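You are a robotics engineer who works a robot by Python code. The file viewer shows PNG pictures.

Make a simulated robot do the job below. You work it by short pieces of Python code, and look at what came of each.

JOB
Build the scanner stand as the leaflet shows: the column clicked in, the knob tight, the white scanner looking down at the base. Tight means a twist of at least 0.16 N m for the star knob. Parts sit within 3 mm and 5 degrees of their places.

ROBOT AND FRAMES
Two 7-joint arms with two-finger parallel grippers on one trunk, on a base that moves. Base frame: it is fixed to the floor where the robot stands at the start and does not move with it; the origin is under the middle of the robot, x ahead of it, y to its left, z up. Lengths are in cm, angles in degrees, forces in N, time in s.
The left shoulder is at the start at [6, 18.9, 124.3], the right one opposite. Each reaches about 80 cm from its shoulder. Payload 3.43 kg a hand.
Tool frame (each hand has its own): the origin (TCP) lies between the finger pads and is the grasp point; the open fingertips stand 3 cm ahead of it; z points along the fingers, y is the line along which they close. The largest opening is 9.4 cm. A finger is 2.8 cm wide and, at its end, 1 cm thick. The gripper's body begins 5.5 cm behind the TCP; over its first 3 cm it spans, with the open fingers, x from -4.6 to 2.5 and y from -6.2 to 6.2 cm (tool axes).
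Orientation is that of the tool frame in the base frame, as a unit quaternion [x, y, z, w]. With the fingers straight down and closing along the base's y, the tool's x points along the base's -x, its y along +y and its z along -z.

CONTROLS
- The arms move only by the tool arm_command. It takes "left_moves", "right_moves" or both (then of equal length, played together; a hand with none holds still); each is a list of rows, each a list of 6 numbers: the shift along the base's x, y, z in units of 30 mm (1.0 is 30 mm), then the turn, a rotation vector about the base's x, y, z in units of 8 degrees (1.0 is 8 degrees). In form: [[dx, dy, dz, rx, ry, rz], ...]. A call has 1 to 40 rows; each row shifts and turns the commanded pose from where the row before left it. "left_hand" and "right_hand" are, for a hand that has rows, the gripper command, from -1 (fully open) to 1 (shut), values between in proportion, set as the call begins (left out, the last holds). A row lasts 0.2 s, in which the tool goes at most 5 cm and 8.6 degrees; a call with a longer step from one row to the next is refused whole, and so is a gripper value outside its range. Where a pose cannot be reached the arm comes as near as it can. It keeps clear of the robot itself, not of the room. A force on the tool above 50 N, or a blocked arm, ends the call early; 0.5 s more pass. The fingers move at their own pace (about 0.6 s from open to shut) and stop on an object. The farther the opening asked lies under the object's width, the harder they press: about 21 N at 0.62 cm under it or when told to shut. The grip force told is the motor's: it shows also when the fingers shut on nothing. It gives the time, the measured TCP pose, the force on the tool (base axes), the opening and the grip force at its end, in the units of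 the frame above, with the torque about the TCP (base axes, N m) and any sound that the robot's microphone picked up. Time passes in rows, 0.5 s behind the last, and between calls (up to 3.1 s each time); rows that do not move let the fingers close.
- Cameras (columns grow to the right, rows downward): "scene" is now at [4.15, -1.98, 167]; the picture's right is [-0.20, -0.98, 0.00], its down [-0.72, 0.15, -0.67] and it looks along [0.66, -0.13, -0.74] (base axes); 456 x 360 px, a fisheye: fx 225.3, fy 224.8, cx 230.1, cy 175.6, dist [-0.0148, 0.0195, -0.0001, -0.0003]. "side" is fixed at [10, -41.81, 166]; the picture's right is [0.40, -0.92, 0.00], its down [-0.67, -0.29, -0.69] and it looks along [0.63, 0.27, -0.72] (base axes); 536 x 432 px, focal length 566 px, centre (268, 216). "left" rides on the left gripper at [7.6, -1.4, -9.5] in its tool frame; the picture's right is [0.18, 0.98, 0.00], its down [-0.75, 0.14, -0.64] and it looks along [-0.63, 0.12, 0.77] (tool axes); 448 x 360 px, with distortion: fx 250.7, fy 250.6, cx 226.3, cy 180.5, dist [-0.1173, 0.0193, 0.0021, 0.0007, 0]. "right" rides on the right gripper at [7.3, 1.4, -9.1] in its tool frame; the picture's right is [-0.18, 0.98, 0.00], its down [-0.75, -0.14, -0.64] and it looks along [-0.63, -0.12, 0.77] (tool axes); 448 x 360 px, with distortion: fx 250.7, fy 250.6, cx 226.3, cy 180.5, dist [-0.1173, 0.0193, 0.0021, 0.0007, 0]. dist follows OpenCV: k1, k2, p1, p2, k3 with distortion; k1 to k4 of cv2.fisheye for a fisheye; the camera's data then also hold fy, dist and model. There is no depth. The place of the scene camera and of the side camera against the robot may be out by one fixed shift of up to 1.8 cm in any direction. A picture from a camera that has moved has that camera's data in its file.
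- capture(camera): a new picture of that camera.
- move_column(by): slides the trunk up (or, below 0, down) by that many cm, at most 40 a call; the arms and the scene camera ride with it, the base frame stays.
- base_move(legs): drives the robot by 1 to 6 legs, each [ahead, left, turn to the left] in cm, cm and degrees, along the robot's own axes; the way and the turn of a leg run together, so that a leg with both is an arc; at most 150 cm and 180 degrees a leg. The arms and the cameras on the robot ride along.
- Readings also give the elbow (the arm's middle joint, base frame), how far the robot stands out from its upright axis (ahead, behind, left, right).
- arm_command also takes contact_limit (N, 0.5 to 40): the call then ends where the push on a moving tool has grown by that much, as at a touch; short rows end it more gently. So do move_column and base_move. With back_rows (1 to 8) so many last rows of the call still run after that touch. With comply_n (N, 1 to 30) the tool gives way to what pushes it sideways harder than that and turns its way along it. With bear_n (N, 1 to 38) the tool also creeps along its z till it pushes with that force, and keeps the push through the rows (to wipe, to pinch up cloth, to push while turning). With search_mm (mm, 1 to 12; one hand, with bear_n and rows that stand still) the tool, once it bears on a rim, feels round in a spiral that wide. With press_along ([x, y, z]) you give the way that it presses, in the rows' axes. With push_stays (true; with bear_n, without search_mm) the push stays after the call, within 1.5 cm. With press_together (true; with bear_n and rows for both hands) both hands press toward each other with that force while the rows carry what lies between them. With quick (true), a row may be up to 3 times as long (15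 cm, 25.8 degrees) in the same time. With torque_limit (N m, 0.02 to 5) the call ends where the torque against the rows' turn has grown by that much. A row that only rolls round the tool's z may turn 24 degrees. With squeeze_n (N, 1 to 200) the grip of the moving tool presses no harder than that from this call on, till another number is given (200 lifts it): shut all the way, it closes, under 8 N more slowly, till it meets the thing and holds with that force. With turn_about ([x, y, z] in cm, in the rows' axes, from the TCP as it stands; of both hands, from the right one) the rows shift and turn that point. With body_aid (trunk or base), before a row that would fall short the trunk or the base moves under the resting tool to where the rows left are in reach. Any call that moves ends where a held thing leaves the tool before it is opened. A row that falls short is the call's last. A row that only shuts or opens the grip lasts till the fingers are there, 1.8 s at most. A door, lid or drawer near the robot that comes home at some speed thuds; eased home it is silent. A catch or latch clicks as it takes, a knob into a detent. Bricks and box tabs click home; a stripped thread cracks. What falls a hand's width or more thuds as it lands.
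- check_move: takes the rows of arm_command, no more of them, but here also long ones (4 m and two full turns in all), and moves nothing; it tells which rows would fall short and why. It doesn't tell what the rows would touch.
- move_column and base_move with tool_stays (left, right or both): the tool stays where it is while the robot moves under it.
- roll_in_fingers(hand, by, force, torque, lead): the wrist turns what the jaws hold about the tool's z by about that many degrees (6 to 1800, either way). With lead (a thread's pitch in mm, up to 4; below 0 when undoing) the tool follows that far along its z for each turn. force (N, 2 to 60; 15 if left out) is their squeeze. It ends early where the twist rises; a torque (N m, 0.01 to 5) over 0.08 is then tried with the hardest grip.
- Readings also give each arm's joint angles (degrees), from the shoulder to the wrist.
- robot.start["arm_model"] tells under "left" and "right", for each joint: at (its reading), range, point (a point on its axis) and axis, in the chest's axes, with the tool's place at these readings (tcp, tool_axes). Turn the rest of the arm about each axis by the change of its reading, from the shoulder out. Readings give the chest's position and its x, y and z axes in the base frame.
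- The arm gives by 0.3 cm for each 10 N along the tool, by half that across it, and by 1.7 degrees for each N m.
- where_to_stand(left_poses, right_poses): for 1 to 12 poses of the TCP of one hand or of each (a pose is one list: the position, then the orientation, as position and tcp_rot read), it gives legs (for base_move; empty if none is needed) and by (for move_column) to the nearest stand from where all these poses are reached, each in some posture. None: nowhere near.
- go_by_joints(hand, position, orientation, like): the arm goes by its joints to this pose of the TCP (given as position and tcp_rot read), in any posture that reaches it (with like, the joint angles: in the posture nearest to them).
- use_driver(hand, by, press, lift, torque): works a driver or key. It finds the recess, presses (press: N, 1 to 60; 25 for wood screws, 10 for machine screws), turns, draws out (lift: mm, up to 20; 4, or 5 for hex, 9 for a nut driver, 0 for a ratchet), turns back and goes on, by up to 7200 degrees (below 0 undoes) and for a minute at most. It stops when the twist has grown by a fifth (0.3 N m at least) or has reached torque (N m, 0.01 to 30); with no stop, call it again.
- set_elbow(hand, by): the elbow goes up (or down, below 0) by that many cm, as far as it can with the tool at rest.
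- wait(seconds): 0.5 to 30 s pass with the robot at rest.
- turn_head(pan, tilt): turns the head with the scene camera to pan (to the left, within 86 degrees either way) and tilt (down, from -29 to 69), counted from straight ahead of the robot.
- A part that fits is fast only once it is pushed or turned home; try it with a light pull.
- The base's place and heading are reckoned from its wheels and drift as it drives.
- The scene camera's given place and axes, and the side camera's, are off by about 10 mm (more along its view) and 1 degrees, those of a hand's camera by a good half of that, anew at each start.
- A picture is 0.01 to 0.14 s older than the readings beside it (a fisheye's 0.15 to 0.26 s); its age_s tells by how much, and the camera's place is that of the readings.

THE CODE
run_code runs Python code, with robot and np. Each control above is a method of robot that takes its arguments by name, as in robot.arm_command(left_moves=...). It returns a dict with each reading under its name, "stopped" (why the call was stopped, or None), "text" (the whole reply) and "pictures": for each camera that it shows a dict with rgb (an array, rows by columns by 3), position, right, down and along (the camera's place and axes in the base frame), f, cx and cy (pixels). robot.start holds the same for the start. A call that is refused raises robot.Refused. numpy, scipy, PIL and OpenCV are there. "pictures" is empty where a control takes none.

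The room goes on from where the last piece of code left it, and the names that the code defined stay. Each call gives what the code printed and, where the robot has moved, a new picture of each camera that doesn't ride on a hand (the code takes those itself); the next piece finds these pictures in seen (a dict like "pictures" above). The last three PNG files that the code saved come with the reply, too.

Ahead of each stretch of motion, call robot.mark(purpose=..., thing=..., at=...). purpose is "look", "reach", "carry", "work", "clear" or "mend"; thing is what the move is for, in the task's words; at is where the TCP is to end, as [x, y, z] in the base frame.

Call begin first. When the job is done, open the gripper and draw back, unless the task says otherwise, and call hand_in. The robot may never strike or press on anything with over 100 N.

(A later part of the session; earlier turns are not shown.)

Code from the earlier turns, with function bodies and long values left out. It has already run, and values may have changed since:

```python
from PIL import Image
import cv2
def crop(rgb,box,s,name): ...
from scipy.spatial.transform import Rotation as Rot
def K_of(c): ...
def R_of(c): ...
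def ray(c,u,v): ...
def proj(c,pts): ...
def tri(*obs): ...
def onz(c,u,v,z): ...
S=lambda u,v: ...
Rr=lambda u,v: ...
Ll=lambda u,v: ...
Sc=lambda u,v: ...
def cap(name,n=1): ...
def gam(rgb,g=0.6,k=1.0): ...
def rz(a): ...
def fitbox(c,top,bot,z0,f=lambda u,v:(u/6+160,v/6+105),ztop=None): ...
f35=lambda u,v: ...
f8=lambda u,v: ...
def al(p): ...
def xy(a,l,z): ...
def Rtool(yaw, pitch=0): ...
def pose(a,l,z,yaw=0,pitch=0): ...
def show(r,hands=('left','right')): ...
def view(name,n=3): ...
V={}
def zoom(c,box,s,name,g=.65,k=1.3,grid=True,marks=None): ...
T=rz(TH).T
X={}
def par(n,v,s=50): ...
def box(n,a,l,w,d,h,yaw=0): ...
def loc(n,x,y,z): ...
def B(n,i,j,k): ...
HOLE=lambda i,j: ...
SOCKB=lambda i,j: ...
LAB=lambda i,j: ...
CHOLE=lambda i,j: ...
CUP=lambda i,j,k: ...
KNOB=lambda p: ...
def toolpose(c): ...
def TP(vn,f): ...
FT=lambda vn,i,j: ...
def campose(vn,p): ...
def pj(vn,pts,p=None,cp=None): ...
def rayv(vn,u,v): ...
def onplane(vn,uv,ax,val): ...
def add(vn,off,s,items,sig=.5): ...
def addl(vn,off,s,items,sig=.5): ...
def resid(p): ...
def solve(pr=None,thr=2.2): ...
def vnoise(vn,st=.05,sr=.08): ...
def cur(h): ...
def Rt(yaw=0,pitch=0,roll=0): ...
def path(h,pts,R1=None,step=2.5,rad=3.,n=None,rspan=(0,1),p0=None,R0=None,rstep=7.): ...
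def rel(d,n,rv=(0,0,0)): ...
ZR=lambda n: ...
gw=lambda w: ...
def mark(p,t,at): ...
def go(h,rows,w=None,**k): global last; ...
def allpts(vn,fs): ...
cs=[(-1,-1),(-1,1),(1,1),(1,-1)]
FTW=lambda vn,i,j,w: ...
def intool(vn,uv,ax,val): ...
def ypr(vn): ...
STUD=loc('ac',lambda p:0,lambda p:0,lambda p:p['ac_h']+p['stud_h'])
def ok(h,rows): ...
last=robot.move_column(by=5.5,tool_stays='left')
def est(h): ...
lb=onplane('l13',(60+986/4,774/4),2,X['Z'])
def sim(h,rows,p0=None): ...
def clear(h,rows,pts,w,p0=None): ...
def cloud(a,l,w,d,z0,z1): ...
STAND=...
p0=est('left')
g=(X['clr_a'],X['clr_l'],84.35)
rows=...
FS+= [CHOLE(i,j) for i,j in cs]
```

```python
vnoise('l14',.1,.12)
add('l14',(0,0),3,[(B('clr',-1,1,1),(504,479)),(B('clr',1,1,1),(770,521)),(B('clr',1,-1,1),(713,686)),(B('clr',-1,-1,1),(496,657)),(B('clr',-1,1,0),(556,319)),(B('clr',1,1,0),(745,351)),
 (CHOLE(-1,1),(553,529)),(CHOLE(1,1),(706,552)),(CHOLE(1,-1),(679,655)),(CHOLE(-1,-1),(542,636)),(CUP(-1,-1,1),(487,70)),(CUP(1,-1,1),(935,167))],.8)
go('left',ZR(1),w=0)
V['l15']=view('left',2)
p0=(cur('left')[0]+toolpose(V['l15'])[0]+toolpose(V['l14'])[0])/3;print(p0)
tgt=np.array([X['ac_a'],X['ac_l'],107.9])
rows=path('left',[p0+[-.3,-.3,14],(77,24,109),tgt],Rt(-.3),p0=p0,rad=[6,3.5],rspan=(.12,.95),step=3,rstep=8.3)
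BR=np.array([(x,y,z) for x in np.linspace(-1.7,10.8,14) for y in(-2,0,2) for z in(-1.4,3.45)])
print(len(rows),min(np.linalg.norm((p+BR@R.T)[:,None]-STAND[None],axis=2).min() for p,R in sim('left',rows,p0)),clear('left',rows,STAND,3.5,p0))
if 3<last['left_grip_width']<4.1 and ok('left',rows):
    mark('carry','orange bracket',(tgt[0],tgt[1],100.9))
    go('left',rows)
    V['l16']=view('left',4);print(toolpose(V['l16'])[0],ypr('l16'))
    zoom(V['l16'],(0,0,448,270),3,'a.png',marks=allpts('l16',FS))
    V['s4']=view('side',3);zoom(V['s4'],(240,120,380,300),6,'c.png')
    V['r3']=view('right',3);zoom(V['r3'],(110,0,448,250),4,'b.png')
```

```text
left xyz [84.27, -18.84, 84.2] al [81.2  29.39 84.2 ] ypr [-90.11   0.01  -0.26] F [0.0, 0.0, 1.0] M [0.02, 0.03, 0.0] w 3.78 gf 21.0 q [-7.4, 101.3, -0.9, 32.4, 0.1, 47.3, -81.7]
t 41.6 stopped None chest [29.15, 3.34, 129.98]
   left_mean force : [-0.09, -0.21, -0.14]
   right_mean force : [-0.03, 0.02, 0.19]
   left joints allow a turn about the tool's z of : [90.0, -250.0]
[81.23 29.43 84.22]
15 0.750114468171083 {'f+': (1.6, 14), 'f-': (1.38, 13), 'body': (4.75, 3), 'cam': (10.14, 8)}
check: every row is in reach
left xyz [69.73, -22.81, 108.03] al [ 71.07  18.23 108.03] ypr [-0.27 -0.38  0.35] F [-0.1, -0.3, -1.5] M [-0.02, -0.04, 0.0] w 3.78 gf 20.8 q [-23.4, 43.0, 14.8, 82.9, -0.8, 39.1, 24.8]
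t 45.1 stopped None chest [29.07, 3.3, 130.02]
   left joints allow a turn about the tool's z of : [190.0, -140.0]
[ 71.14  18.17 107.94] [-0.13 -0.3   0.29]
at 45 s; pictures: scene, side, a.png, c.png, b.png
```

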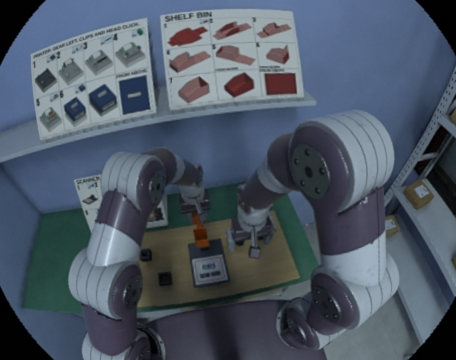

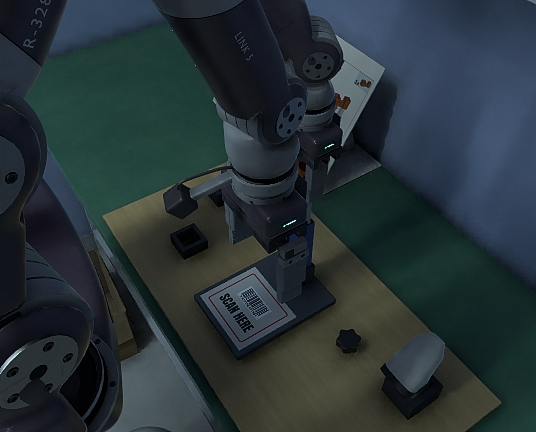

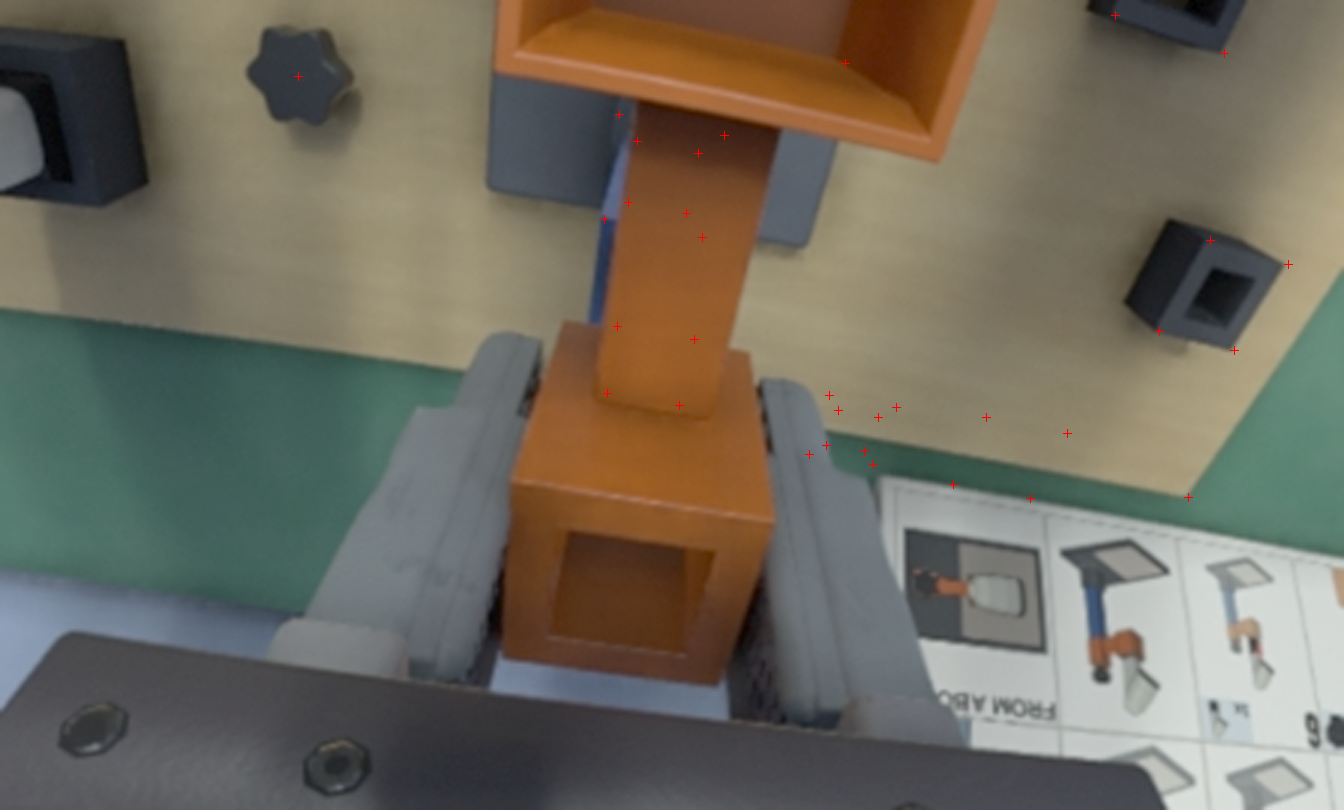

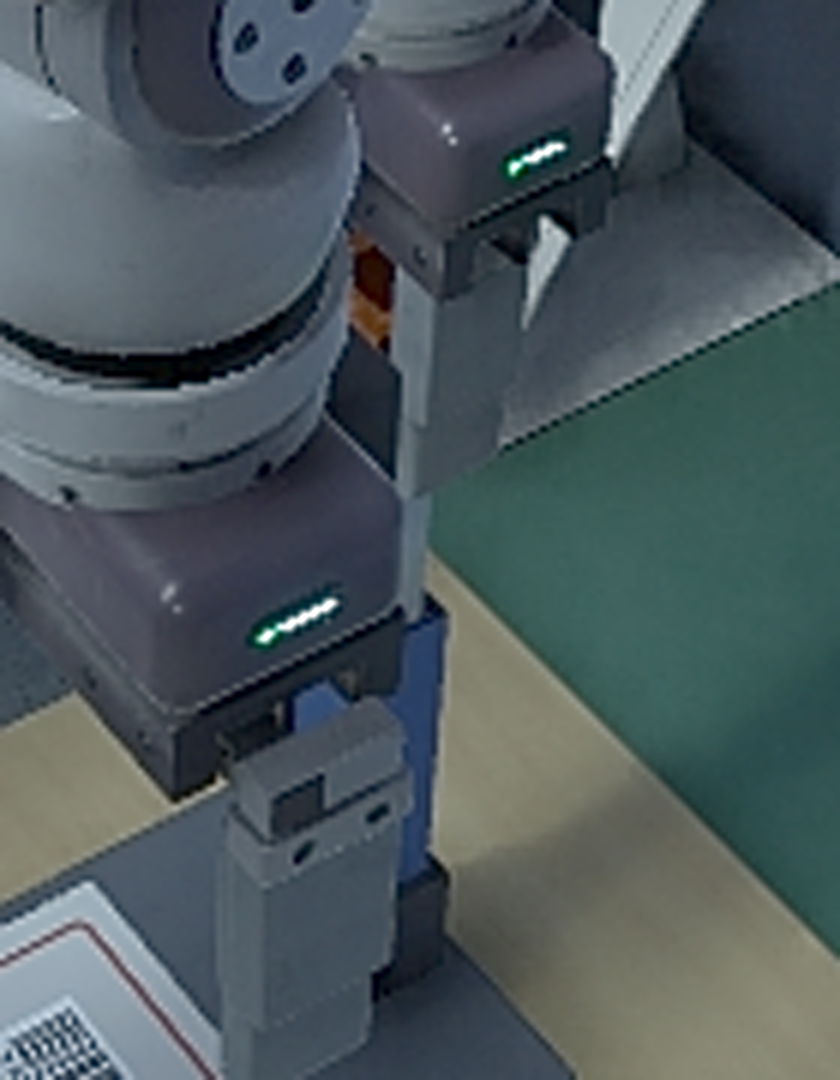

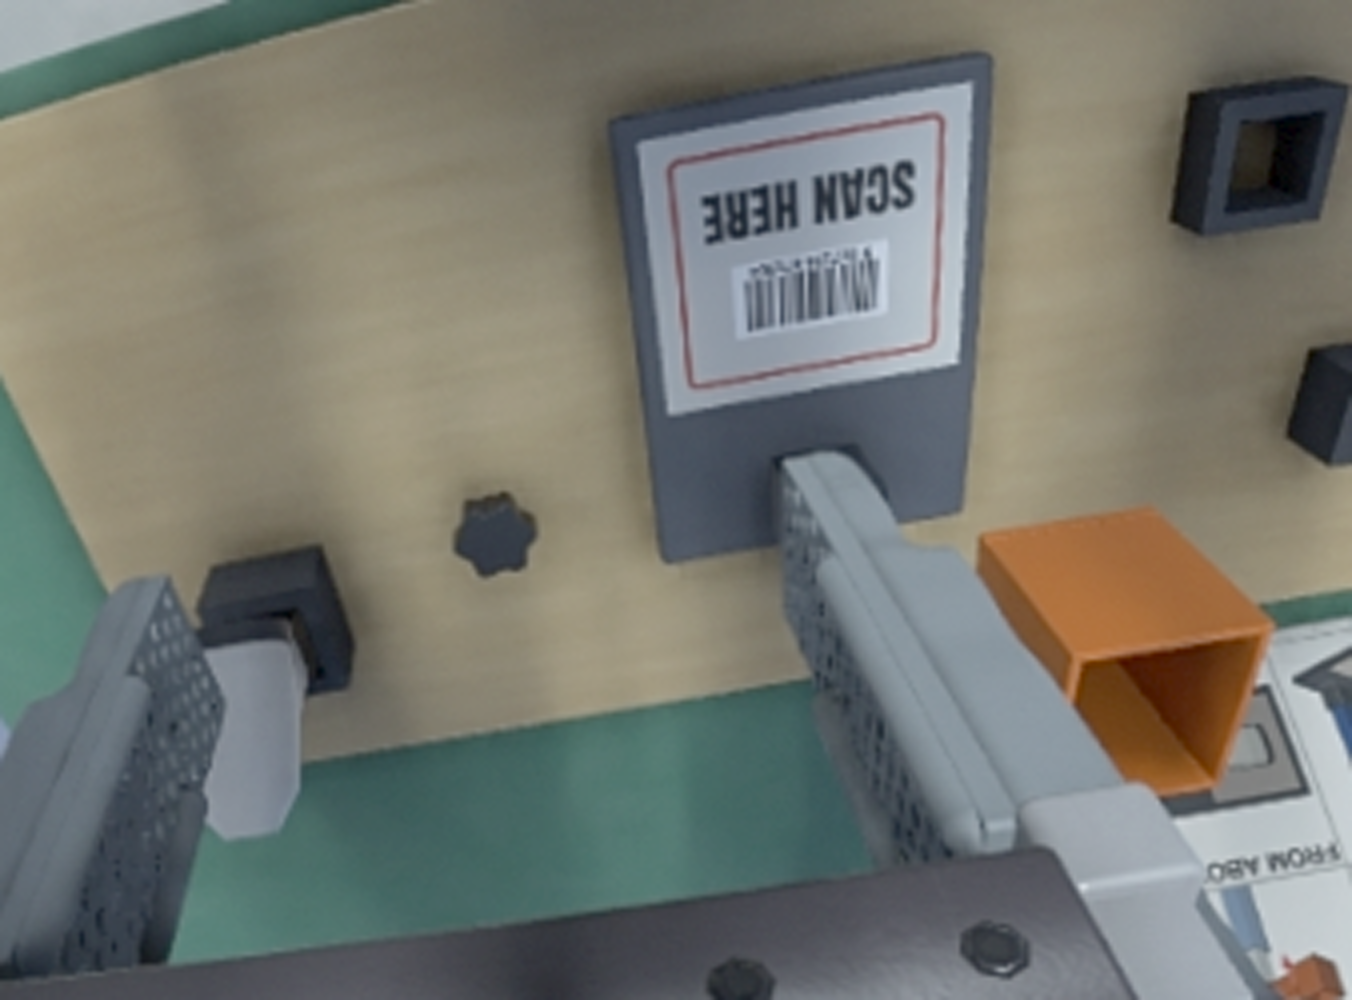

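```python
vnoise('l16',.1,.12);vnoise('r3',.1,.12)
par('hb_a',71.1);par('hb_l',18.2);par('hb_z',104.5);par('hb_yaw',90,3);par('hb_rx',0,.7);par('hb_ry',0,.7)
def HB(f): return lambda p:np.array([p['hb_a'],p['hb_l'],p['hb_z']])+cv2.Rodrigues(np.radians([p['hb_rx'],p['hb_ry'],0.]))[0]@rz(p['hb_yaw'])@np.array(f(p))
HC=lambda i,j,k:HB(lambda p:[i*p['clr_w']/2,j*p['clr_d']/2,k*p['clr_h']])
HH=lambda i,j:HB(lambda p:[i*p['chole']/2,j*p['chole']/2,p['clr_h']])
HU=lambda i,j,k:HB(lambda p:[i*p['cup_w']/2,p['cup_off']+j*p['cup_d']/2,k*p['cup_h']])
add('l16',(0,0),3,[(HC(-1,1,1),(513,480)),(HC(1,1,1),(777,520)),(HC(1,-1,1),(719,686)),(HC(-1,-1,1),(503,657)),(HC(-1,1,0),(564,320)),(HC(1,1,0),(750,352)),
 (HH(-1,1),(563,529)),(HH(1,1),(715,552)),(HH(1,-1),(686,655)),(HH(-1,-1),(551,636)),(HU(-1,-1,1),(494,68)),(HU(1,-1,1),(940,163))],.8)
add('l16',(0,0),3,[(KNOB,(294,76)),(B('brd',1,1,0),(1188,496)),(B('ch',-1,-1,0),(1170,217)),(B('ch',1,-1,0),(1124,302)),(B('ch',1,1,1),(1232,349)),(B('ch',-1,1,1),(1286,262)),(B('sh',1,1,1),(1222,52)),
 (B('kh',-1,1,0),(125,39)),(B('kh',1,1,0),(149,183)),(B('kh',1,1,1),(103,207))],.7)
add('r3',(110,0),4,[(LAB(-1,-1),(637,142)),(LAB(-1,1),(974,82)),(LAB(1,1),(957,364)),(LAB(1,-1),(669,416)),(KNOB,(494,540)),
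 (B('sh',-1,-1,0),(1189,93)),(B('sh',1,-1,0),(1171,219)),(B('sh',1,-1,1),(1202,236)),(B('sh',1,1,1),(1320,217)),(B('ch',-1,-1,0),(1308,349)),(B('ch',1,-1,0),(1287,434)),(B('ch',1,-1,1),(1331,466)),
 (B('kh',-1,1,0),(320,545)),(B('kh',1,1,0),(355,648)),(B('kh',1,1,1),(349,689)),(B('kh',-1,-1,0),(212,566)),
 (HU(-1,1,0),(980,536)),(HU(1,1,0),(1152,506)),(HU(1,1,1),(1273,624)),(HU(-1,1,1),(1072,655)),(HU(1,-1,1),(1222,789))],.6)
solve(['left','right','Z','sock','ac','stud','l16','hb','clr','cup','knob','kh','chole'])
```

```text
rms 0.59 bad [(7, 's0', [208.0, 241.0], [-1.2, -2.9])] []
left_t0 0.70±0.05; left_r0 0.28±0.12; left_t1 0.06±0.06; left_r1 0.02±0.10; left_t2 0.70±0.11; left_r2 -0.28±0.11; right_t0 -0.18±0.09; right_r0 -0.12±0.15; right_t1 -0.09±0.09; right_r1 -0.48±0.13; right_t2 -1.65±0.14; right_r2 0.84±0.12; Z 80.73±0.12; kh_a 72.97±0.11; kh_l -8.88±0.09; kh_yaw -0.40±0.37; kh_w 6.45±0.06; kh_d 5.91±0.06; kh_h 3.73±0.09; sock_a 71.08±0.07; sock_l 18.24±0.05; sock_yaw -0.35±0.14; sock_w 3.96±0.03; sock_d 3.97±0.03; sock_h 5.81±0.05; clr_a 81.17±0.07; clr_l 29.38±0.05; clr_yaw 0.01±0.17; clr_w 3.37±0.02; clr_d 3.37±0.02; clr_h 4.83±0.03; chole 2.03±0.02; cup_off 8.48±0.02; cup_w 4.17±0.03; cup_d 4.57±0.03; cup_h 4.86±0.03; knob_a 70.10±0.09; knob_l 2.97±0.07; knob_h 2.57±0.11; ac_a 71.14±0.08; ac_l 18.25±0.05; ac_yaw -0.30±0.46; ac_w 1.59±0.03; ac_d 1.59±0.03; ac_h 21.68±0.09; stud_h 1.21±0.10; l16_t0 -0.05±0.06; l16_r0 -0.03±0.10; l16_t1 0.03±0.07; l16_r1 -0.01±0.08; l16_t2 0.04±0.06; l16_r2 0.06±0.08; hb_a 71.11±0.08; hb_l 18.26±0.06; hb_z 104.58±0.12; hb_yaw 90.16±0.20; hb_rx 0.59±0.29; hb_ry -0.10±0.29
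at 45 s; pictures: none, as the robot has not moved
```

```python
go('left',rel((0.02,0.01,-1.8),4,(-.3,0,-.3))+rel((0,0,-1.2),4)+rel((-.02,0,-3.2),7)+rel((0,0,-1.3),7),contact_limit=6)
V['l17']=view('left',4);print(toolpose(V['l17'])[0],ypr('l17'))
FS=[B(n,i,j,1) for n in('ch','sh','ac','kh') for i,j in cs]+[LAB(1,1),LAB(1,-1),B('brd',1,1,0),KNOB,STUD]
zoom(V['l17'],(0,0,448,270),3,'a.png',marks=allpts('l17',FS))
V['r4']=view('right',3);zoom(V['r4'],(110,0,448,250),4,'b.png')
```

```text
left xyz [69.66, -22.83, 101.25] al [ 71.02  18.17 101.25] ypr [-0.38 -0.03 -0.11] F [-2.7, 2.4, 0.0] M [0.01, 0.06, -0.01] w 3.78 gf 21.1 q [-23.2, 51.3, 17.2, 78.5, 0.0, 32.8, 23.9]
t 49.5 stopped stopped in row 20 (left hand): the force on the tool changed by as much as was asked; the commanded pose now lies on the row's line, as far along as the tool got chest [29.02, 3.35, 130.02]
   left joints allow a turn about the tool's z of : [190.0, -140.0]
   stopped in row 20 (left hand) : the force on the tool changed by as much as was asked; the commanded pose now lies on the row's line, as far along as the tool got
[ 71.07  18.21 101.24] [-0.21 -0.04 -0.05]
at 50 s; pictures: scene, side, a.png, b.png
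```

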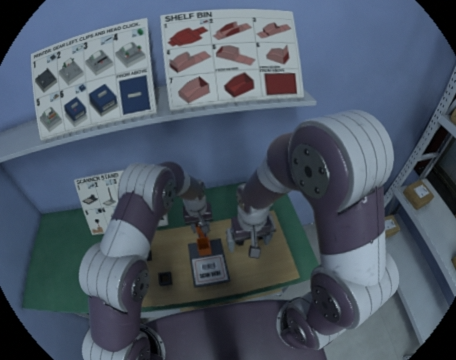

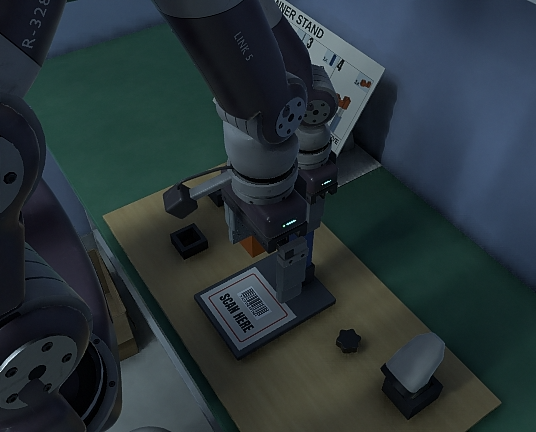

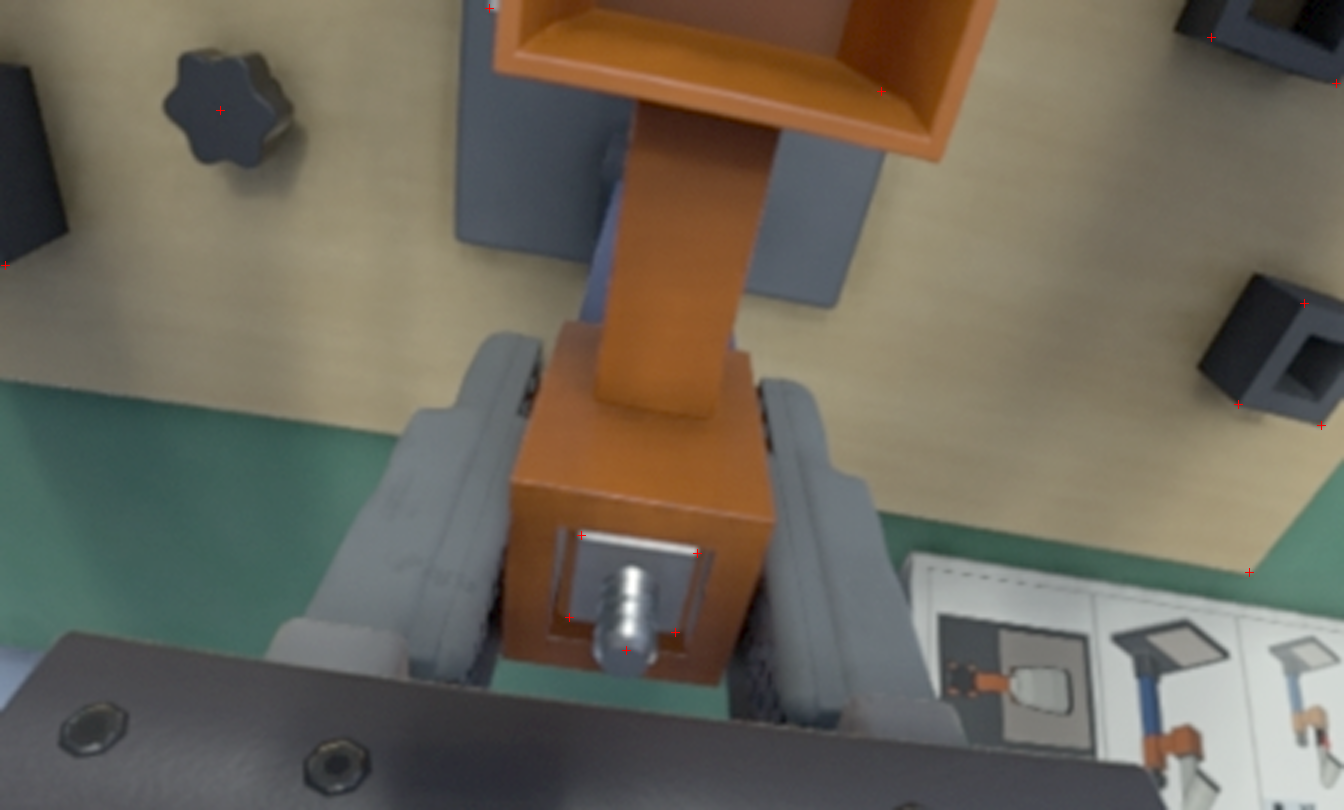

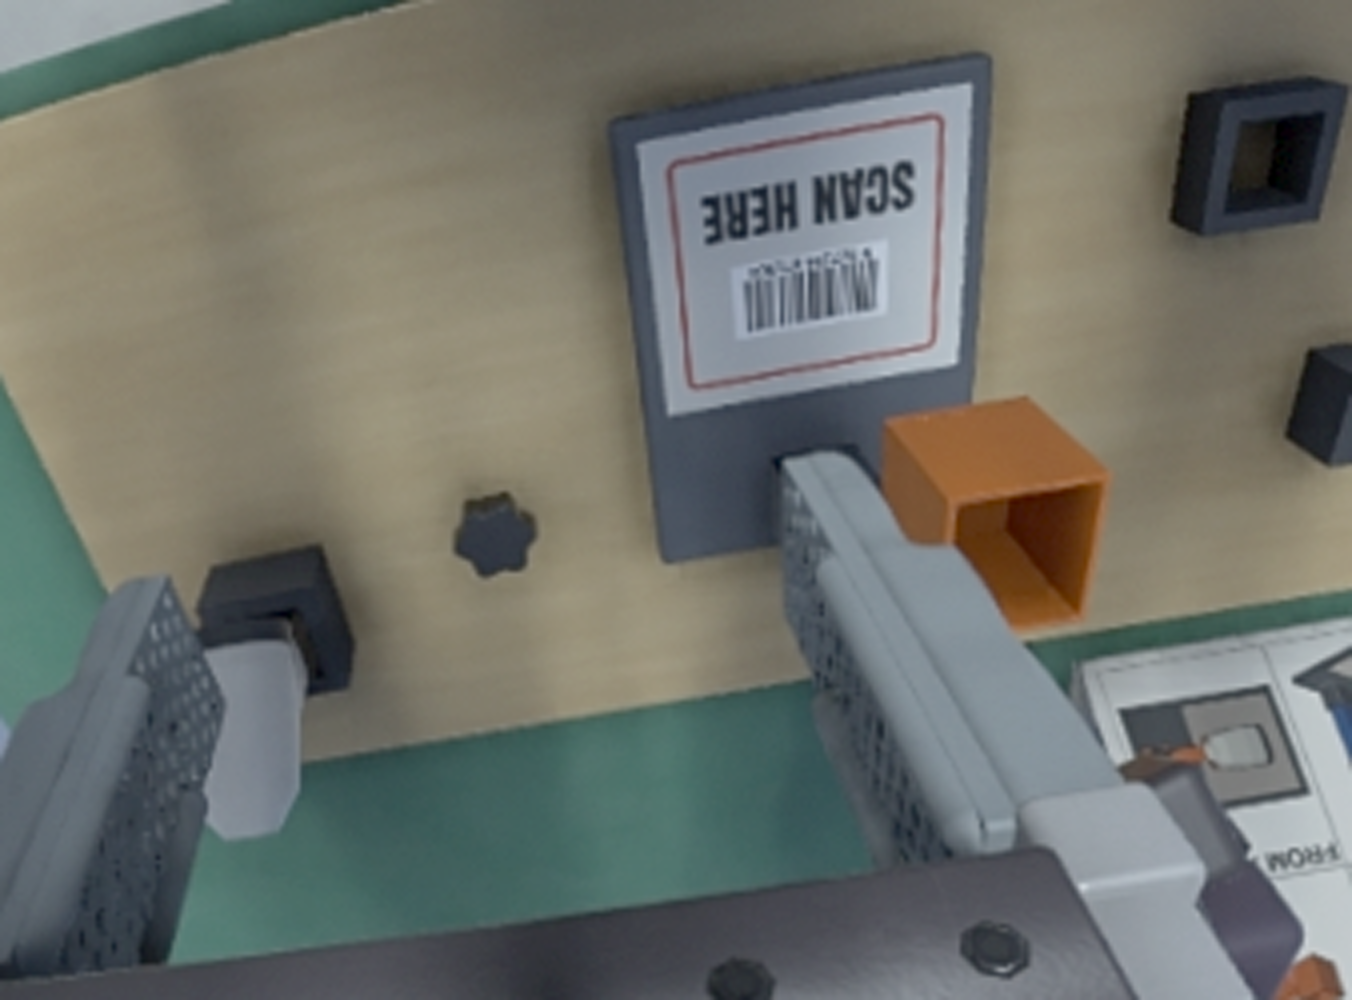

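```python
mark('work','orange bracket',(71.0,18.2,101.0))
go('left',rel((-.05,0,-.15),1)+rel((0,0,-.75),5)+ZR(2),contact_limit=13)
V['l18']=view('left',4);print(toolpose(V['l18'])[0],ypr('l18'))
a=cv2.resize(gam(V['l17']['rgb'],.65,1.3)[140:240,160:270],None,fx=6,fy=6,interpolation=cv2.INTER_CUBIC)
b=cv2.resize(gam(V['l18']['rgb'],.65,1.3)[140:240,160:270],None,fx=6,fy=6,interpolation=cv2.INTER_CUBIC)
Image.fromarray(np.hstack([a,b])).save('a.png')
zoom(V['l18'],(40,0,120,80),12,'b.png',g=.5,k=1.8)
zoom(V['s0'],(325,320,375,365),20,'c.png',g=.5,k=2.2)
```

```text
left xyz [69.69, -22.8, 101.24] al [ 71.03  18.22 101.24] ypr [-0.38 -0.06 -0.22] F [-3.9, 1.9, 2.6] M [-0.05, -0.02, 0.0] w 3.78 gf 20.8 q [-23.1, 51.3, 17.3, 78.4, 0.3, 32.7, 23.5]
t 51.2 stopped stopped in row 6 (left hand): the force on the tool changed by as much as was asked; the commanded pose now lies on the row's line, as far along as the tool got chest [28.91, 3.29, 130.06]
   left joints allow a turn about the tool's z of : [190.0, -140.0]
   stopped in row 6 (left hand) : the force on the tool changed by as much as was asked; the commanded pose now lies on the row's line, as far along as the tool got
[ 71.11  18.28 101.16] [-0.24 -0.02 -0.22]
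at 51 s; pictures: scene, side, a.png, b.png, c.png
```

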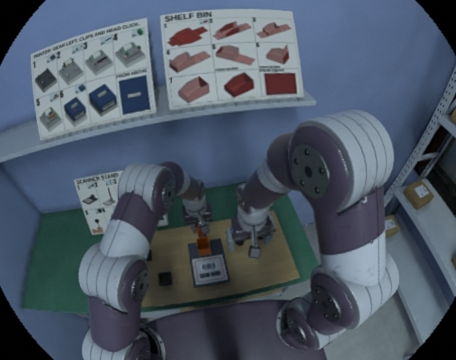

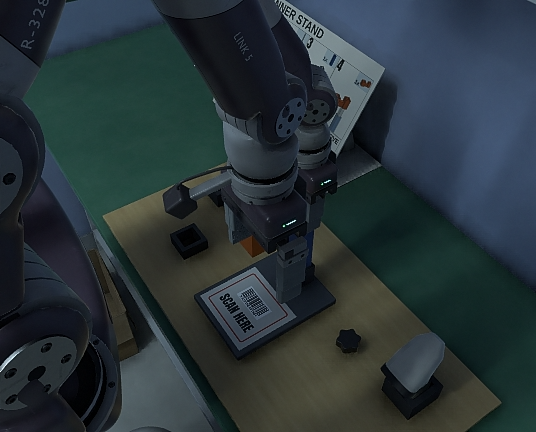

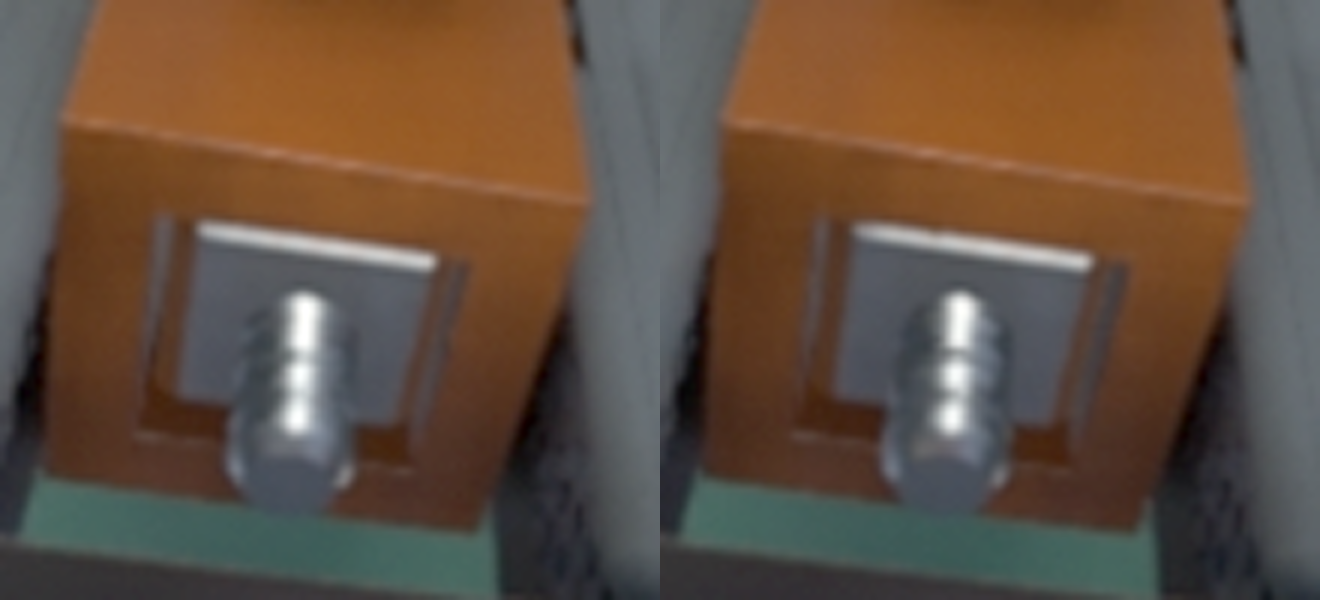

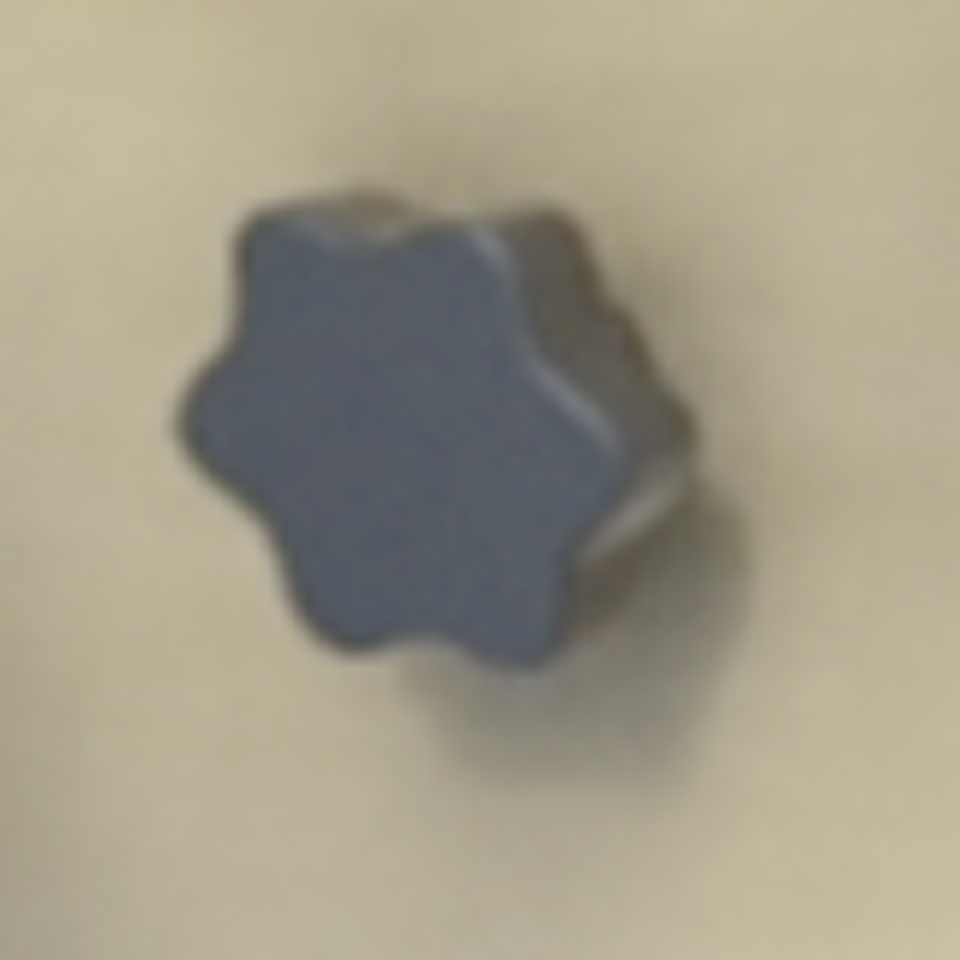

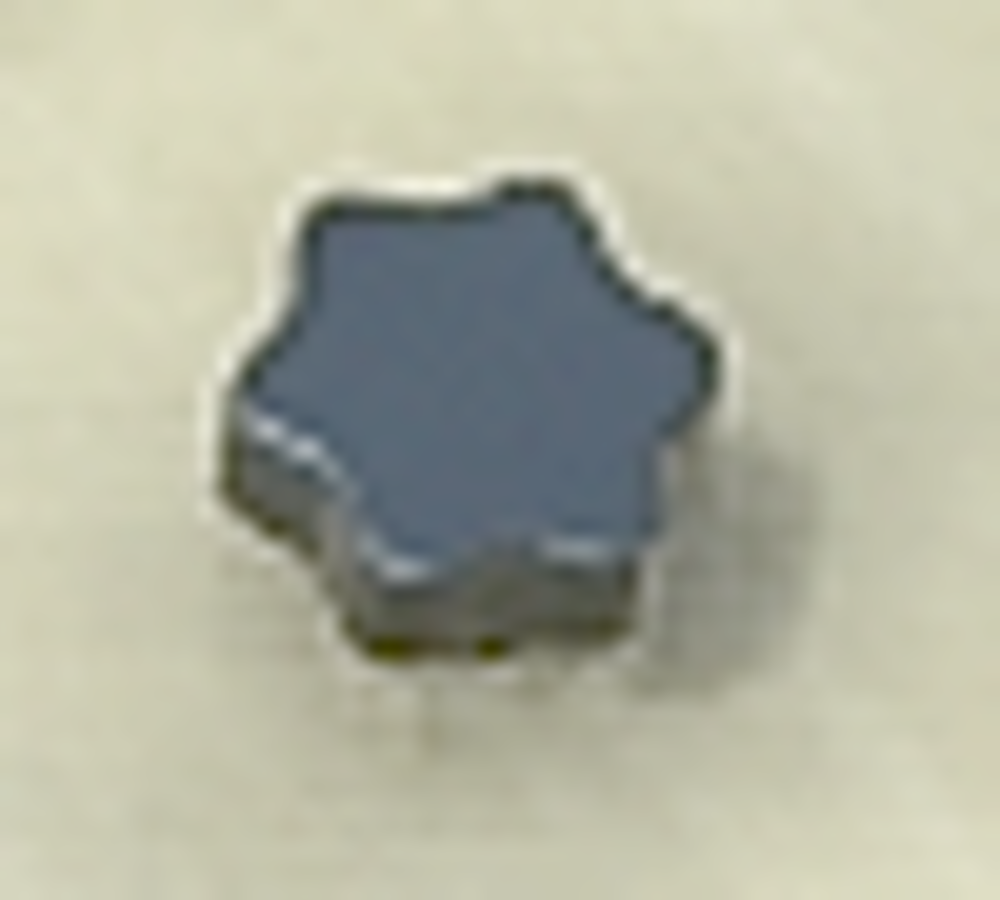

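```python
tips=np.array([onplane('l18',(40+u/12,v/12),2,X['Z']+2.5) for u,v in((178,420),(255,215),(492,232),(628,465),(545,665),(328,645))])
kc=tips.mean(0);d=tips-kc;ang=np.degrees(np.arctan2(d[:,1],d[:,0]));print(kc,np.linalg.norm(d,axis=1),ang)
ka=np.degrees(np.angle(np.exp(6j*np.radians(ang)).mean()))/6%60;print('lobe angle',ka)
STAND2=np.r_[STAND,cloud(71.1,18.25,3.4,3.4,97.7,102.6),cloud(67,18.25,5,2,97.7,101),cloud(62.6,18.25,4.6,4.2,97.7,102.6)]
SCN=cloud(71.5,-8.9,10,6.4,84,98)
mark('clear','orange bracket',(62,42,108))
go('left',ZR(1),w=7)
p0=est('left')
rows=path('left',[p0+[0,0,8],(62,42,108)],p0=p0,rad=3.2,step=3.5)
c=clear('left',rows,STAND2,7,p0);print(c)
if min(v[0] for v in c.values())>.8 and ok('left',rows):
    go('left',rows)
    p0=est('right')
    gk=np.array([X['knob_a'],X['knob_l'],84.4])
    rows=path('right',[(68.5,4,104),(gk[0]-.2,gk[1]+.2,96)],Rt(ka),p0=p0,rad=6,step=3.2)
    c=clear('right',rows,np.r_[STAND2,SCN],9.4,p0);print(c)
    if min(v[0] for v in c.values())>1.5 and ok('right',rows):
        mark('reach','star knob',gk)
        go('right',rows,w=6.2)
        V['r5']=view('right',4);print(toolpose(V['r5'])[0],ypr('r5'))
        zoom(V['r5'],(0,0,448,270),3,'a.png',marks=allpts('r5',FS))
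        V['s5']=view('side',3);zoom(V['s5'],(210,170,360,320),7,'c.png')
```

```text
[70.16  3.02 83.23] [2.02 2.   2.02 1.98 2.02 2.01] [ -89.66 -147.75  151.13   91.49   31.7   -27.64]
lobe angle 31.546245628404588
left xyz [69.69, -22.86, 101.27] al [ 71.06  18.16 101.27] ypr [-0.38 -0.06 -0.22] F [-0.1, -0.5, -0.5] M [0.03, 0.0, 0.0] w 6.98 gf 0.0 q [-23.2, 51.1, 17.4, 78.7, 0.2, 32.6, 23.7]
t 52.6 stopped None chest [29.02, 3.21, 130.01]
   left_mean force : [-0.18, 0.54, -0.43]
   right_mean force : [0.27, 0.1, -0.16]
   left joints allow a turn about the tool's z of : [190.0, -140.0]
{'f+': (1.45, 0), 'f-': (1.48, 2), 'body': (3.48, 0), 'cam': (5.87, 0)}
check: every row is in reach
left xyz [74.8, 2.29, 107.89] al [ 61.86  42.12 107.89] ypr [-0.38 -0.17 -0.19] F [-0.3, -0.6, 0.4] M [0.05, 0.01, -0.02] w 6.98 gf 0.1 q [9.6, 22.1, 27.3, 109.8, 0.6, 20.7, -9.5]
t 55.6 stopped None chest [29.05, 3.4, 130.11]
   left joints allow a turn about the tool's z of : [160.0, -180.0]
{'f+': (5.17, 5), 'f-': (2.52, 9), 'body': (4.05, 9), 'cam': (6.5, 9)}
check: every row is in reach
right xyz [60.45, -34.86, 95.92] al [69.71  3.08 95.92] ypr [31.35  0.11 -0.12] F [0.3, 0.3, -0.2] M [0.03, -0.01, 0.0] w 6.19 gf 0.1 q [-5.9, 52.7, 21.8, 85.1, -0.3, 20.4, -26.3]
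t 58.6 stopped None chest [29.16, 3.21, 129.99]
   right joints allow a turn about the tool's z of : [200.0, -140.0]
[69.89  2.98 95.79] [31.33  0.16 -0.05]
at 59 s; pictures: scene, side, a.png, c.png
```

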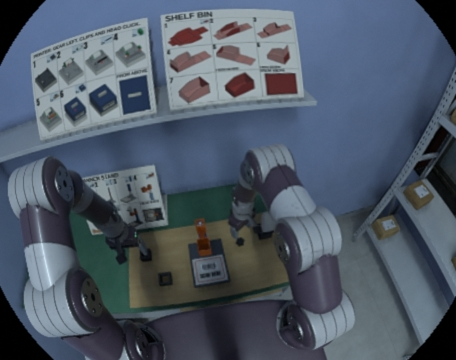

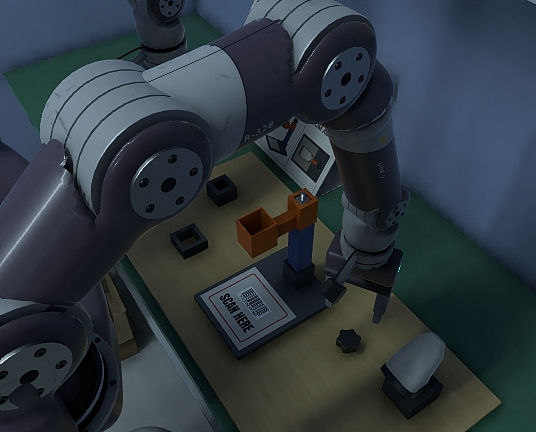

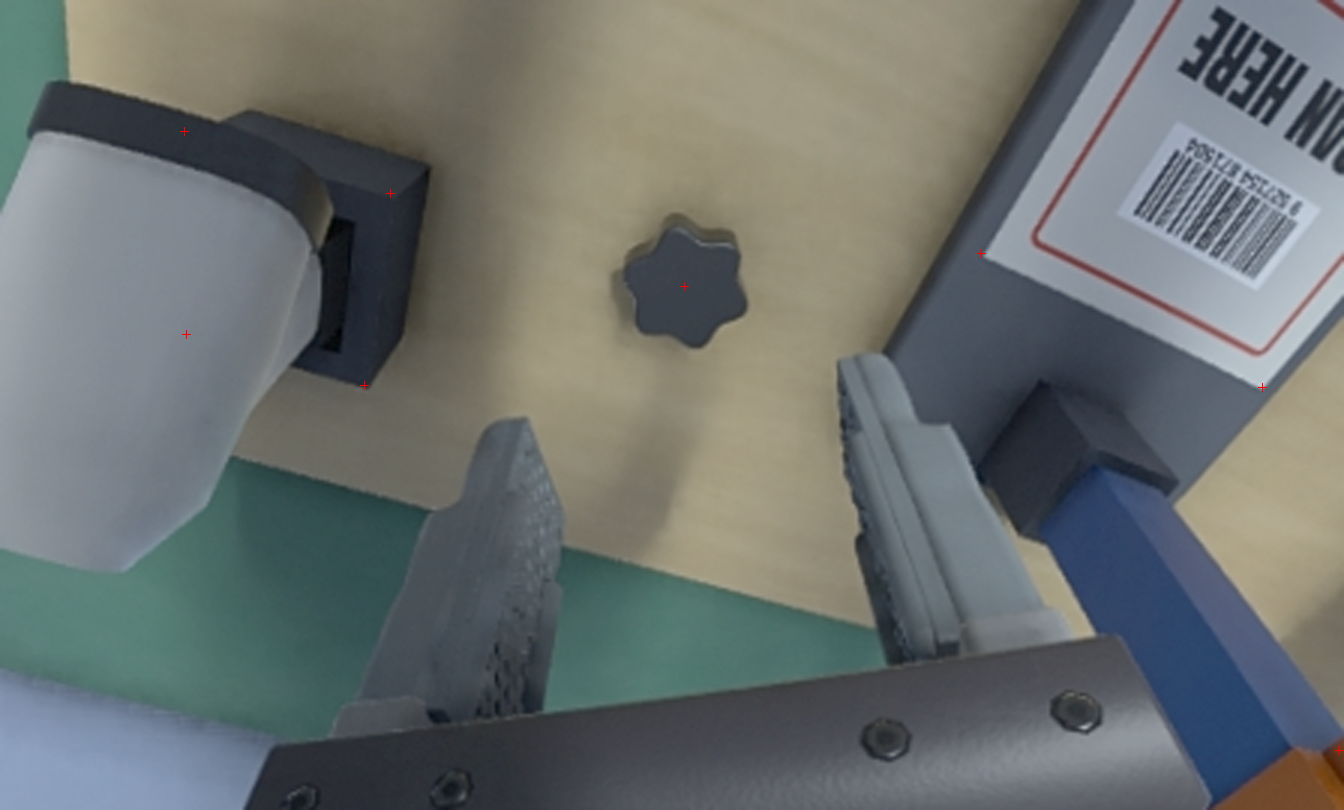

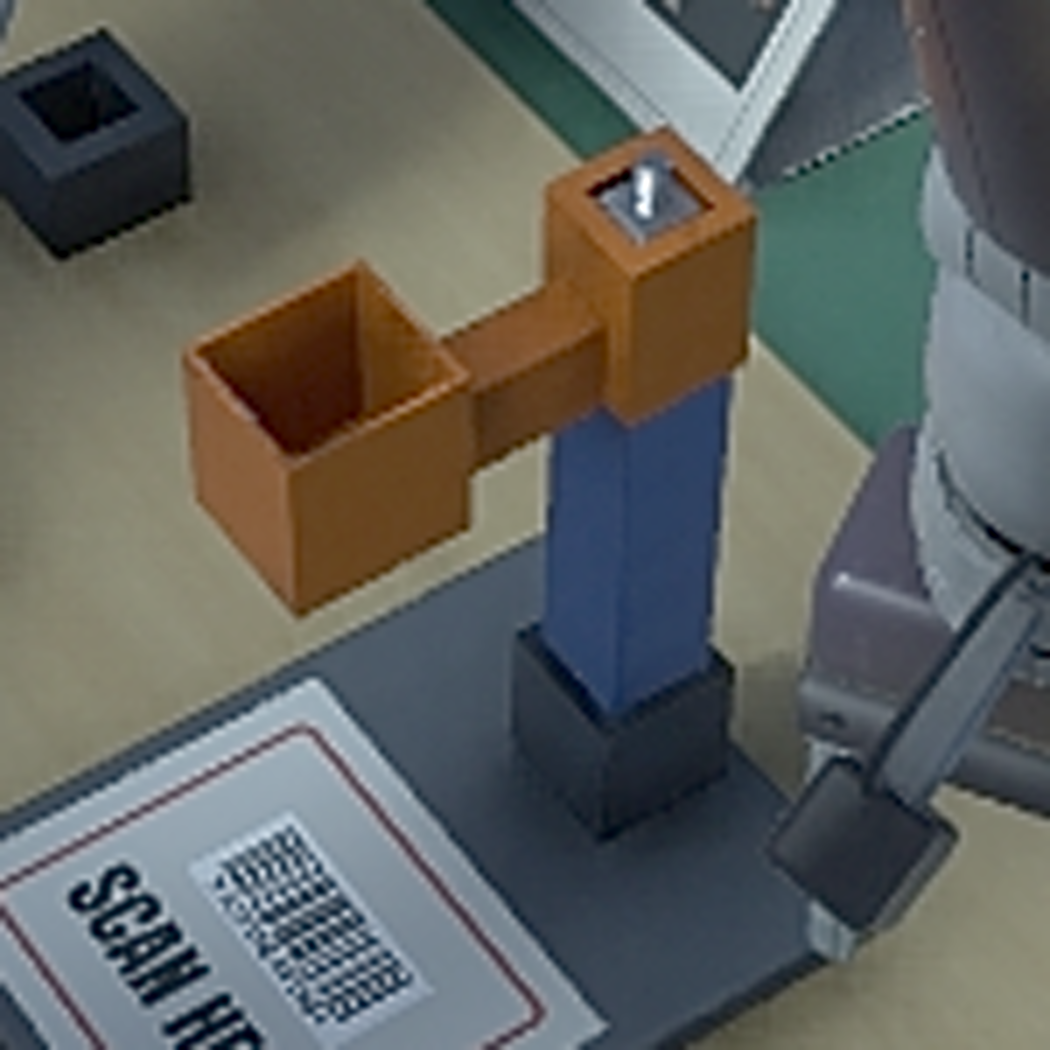

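```python
vnoise('r5',.1,.12)
par('ab_a',71.1);par('ab_l',18.2);par('ab_z',97.7);par('ab_yaw',90,3);par('ab_rx',0,.7);par('ab_ry',0,1.5);par('as_z',86.6);par('as_a',71.1,.2);par('as_l',18.25,.2)
def AB(f): return lambda p:np.array([p['ab_a'],p['ab_l'],p['ab_z']])+cv2.Rodrigues(np.radians([p['ab_rx'],p['ab_ry'],0.]))[0]@rz(p['ab_yaw'])@np.array(f(p))
AC=lambda i,j,k:AB(lambda p:[i*p['clr_w']/2,j*p['clr_d']/2,k*p['clr_h']])
AU=lambda i,j,k:AB(lambda p:[i*p['cup_w']/2,p['cup_off']+j*p['cup_d']/2,k*p['cup_h']])
AS=lambda i,j:(lambda p:np.array([p['as_a']+i*p['slv_w']/2,p['as_l']+j*p['slv_w']/2,p['as_z']]))
add('s5',(210,170),7,[(AC(1,1,1),(546,188)),(AC(1,-1,1),(665,127)),(AC(-1,-1,1),(756,210)),(AC(-1,1,1),(633,275)),(AC(-1,1,0),(631,428)),(AC(-1,-1,0),(748,361)),
 (AU(1,1,1),(182,353)),(AU(1,-1,1),(361,260)),(AU(-1,-1,1),(472,376)),(AU(-1,1,1),(291,467)),(AU(-1,1,0),(300,619)),(AU(1,1,0),(196,500)),(AU(-1,-1,0),(471,525)),
 (AS(-1,-1),(617,716)),(SOCKB(-1,-1),(604,842)),(LAB(1,1),(316,676)),(LAB(1,-1),(608,1028)),(STUD,(652,165))],.4)
add('r5',(0,0),3,[(KNOB,(686,288)),(LAB(1,-1),(985,257)),(LAB(1,1),(1261,391)),(SOCKB(-1,-1),(1040,379)),(B('sock',1,-1,1),(1020,535)),(B('sock',-1,1,1),(1178,481)),(AS(-1,-1),(1099,466)),
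 (B('kh',-1,1,0),(432,166)),(B('kh',-1,-1,0),(251,109)),(B('kh',1,1,1),(367,387)),(B('kh',1,1,0),(404,335)),(B('kh',-1,1,1),(390,196)),(AC(-1,1,0),(1297,748))],.6)
add('r5',(0,0),3,[(FTW('r5',1,-1,6.19),(527,417)),(FTW('r5',1,1,6.19),(837,360)),(FTW('r5',-1,-1,6.19),(565,515))],1)
solve(['right','Z','sock','ac','stud','r5','ab','as','knob','kh','slv'])
zoom(V['r5'],(0,10,160,210),6,'a.png');zoom(V['r3'],(145,125,205,220),12,'b.png');zoom(V['r5'],(330,180,448,300),8,'c.png')
```

```text
rms 0.61 bad [(7, 's0', [208.0, 241.0], [-1.3, -2.8])] []
right_t0 -0.19±0.07; right_r0 -0.14±0.13; right_t1 -0.09±0.08; right_r1 -0.42±0.12; right_t2 -1.68±0.13; right_r2 0.77±0.10; Z 80.80±0.11; slv_a 59.13±0.06; slv_l 37.33±0.03; slv_yaw 0.34±0.36; slv_w 2.94±0.02; slv_d 2.94±0.02; slv_h 10.81±0.07; kh_a 72.96±0.08; kh_l -8.79±0.07; kh_yaw -0.24±0.29; kh_w 6.38±0.05; kh_d 5.89±0.05; kh_h 3.82±0.08; sock_a 71.08±0.05; sock_l 18.28±0.04; sock_yaw -0.28±0.12; sock_w 3.94±0.03; sock_d 3.95±0.03; sock_h 5.80±0.05; knob_a 70.10±0.07; knob_l 3.03±0.05; knob_h 2.57±0.10; ac_a 71.12±0.07; ac_l 18.28±0.04; ac_yaw -0.23±0.46; ac_w 1.59±0.03; ac_d 1.59±0.03; ac_h 21.66±0.09; stud_h 1.19±0.08; r5_t0 -0.03±0.07; r5_r0 0.04±0.11; r5_t1 -0.02±0.07; r5_r1 -0.04±0.10; r5_t2 0.04±0.07; r5_r2 -0.09±0.09; ab_a 71.07±0.08; ab_l 18.18±0.10; ab_z 97.81±0.13; ab_yaw 90.27±0.34; ab_rx -0.82±0.47; ab_ry -0.68±0.40; as_z 87.17±0.26; as_a 70.93±0.12; as_l 18.02±0.18
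at 59 s; pictures: a.png, b.png, c.png
```

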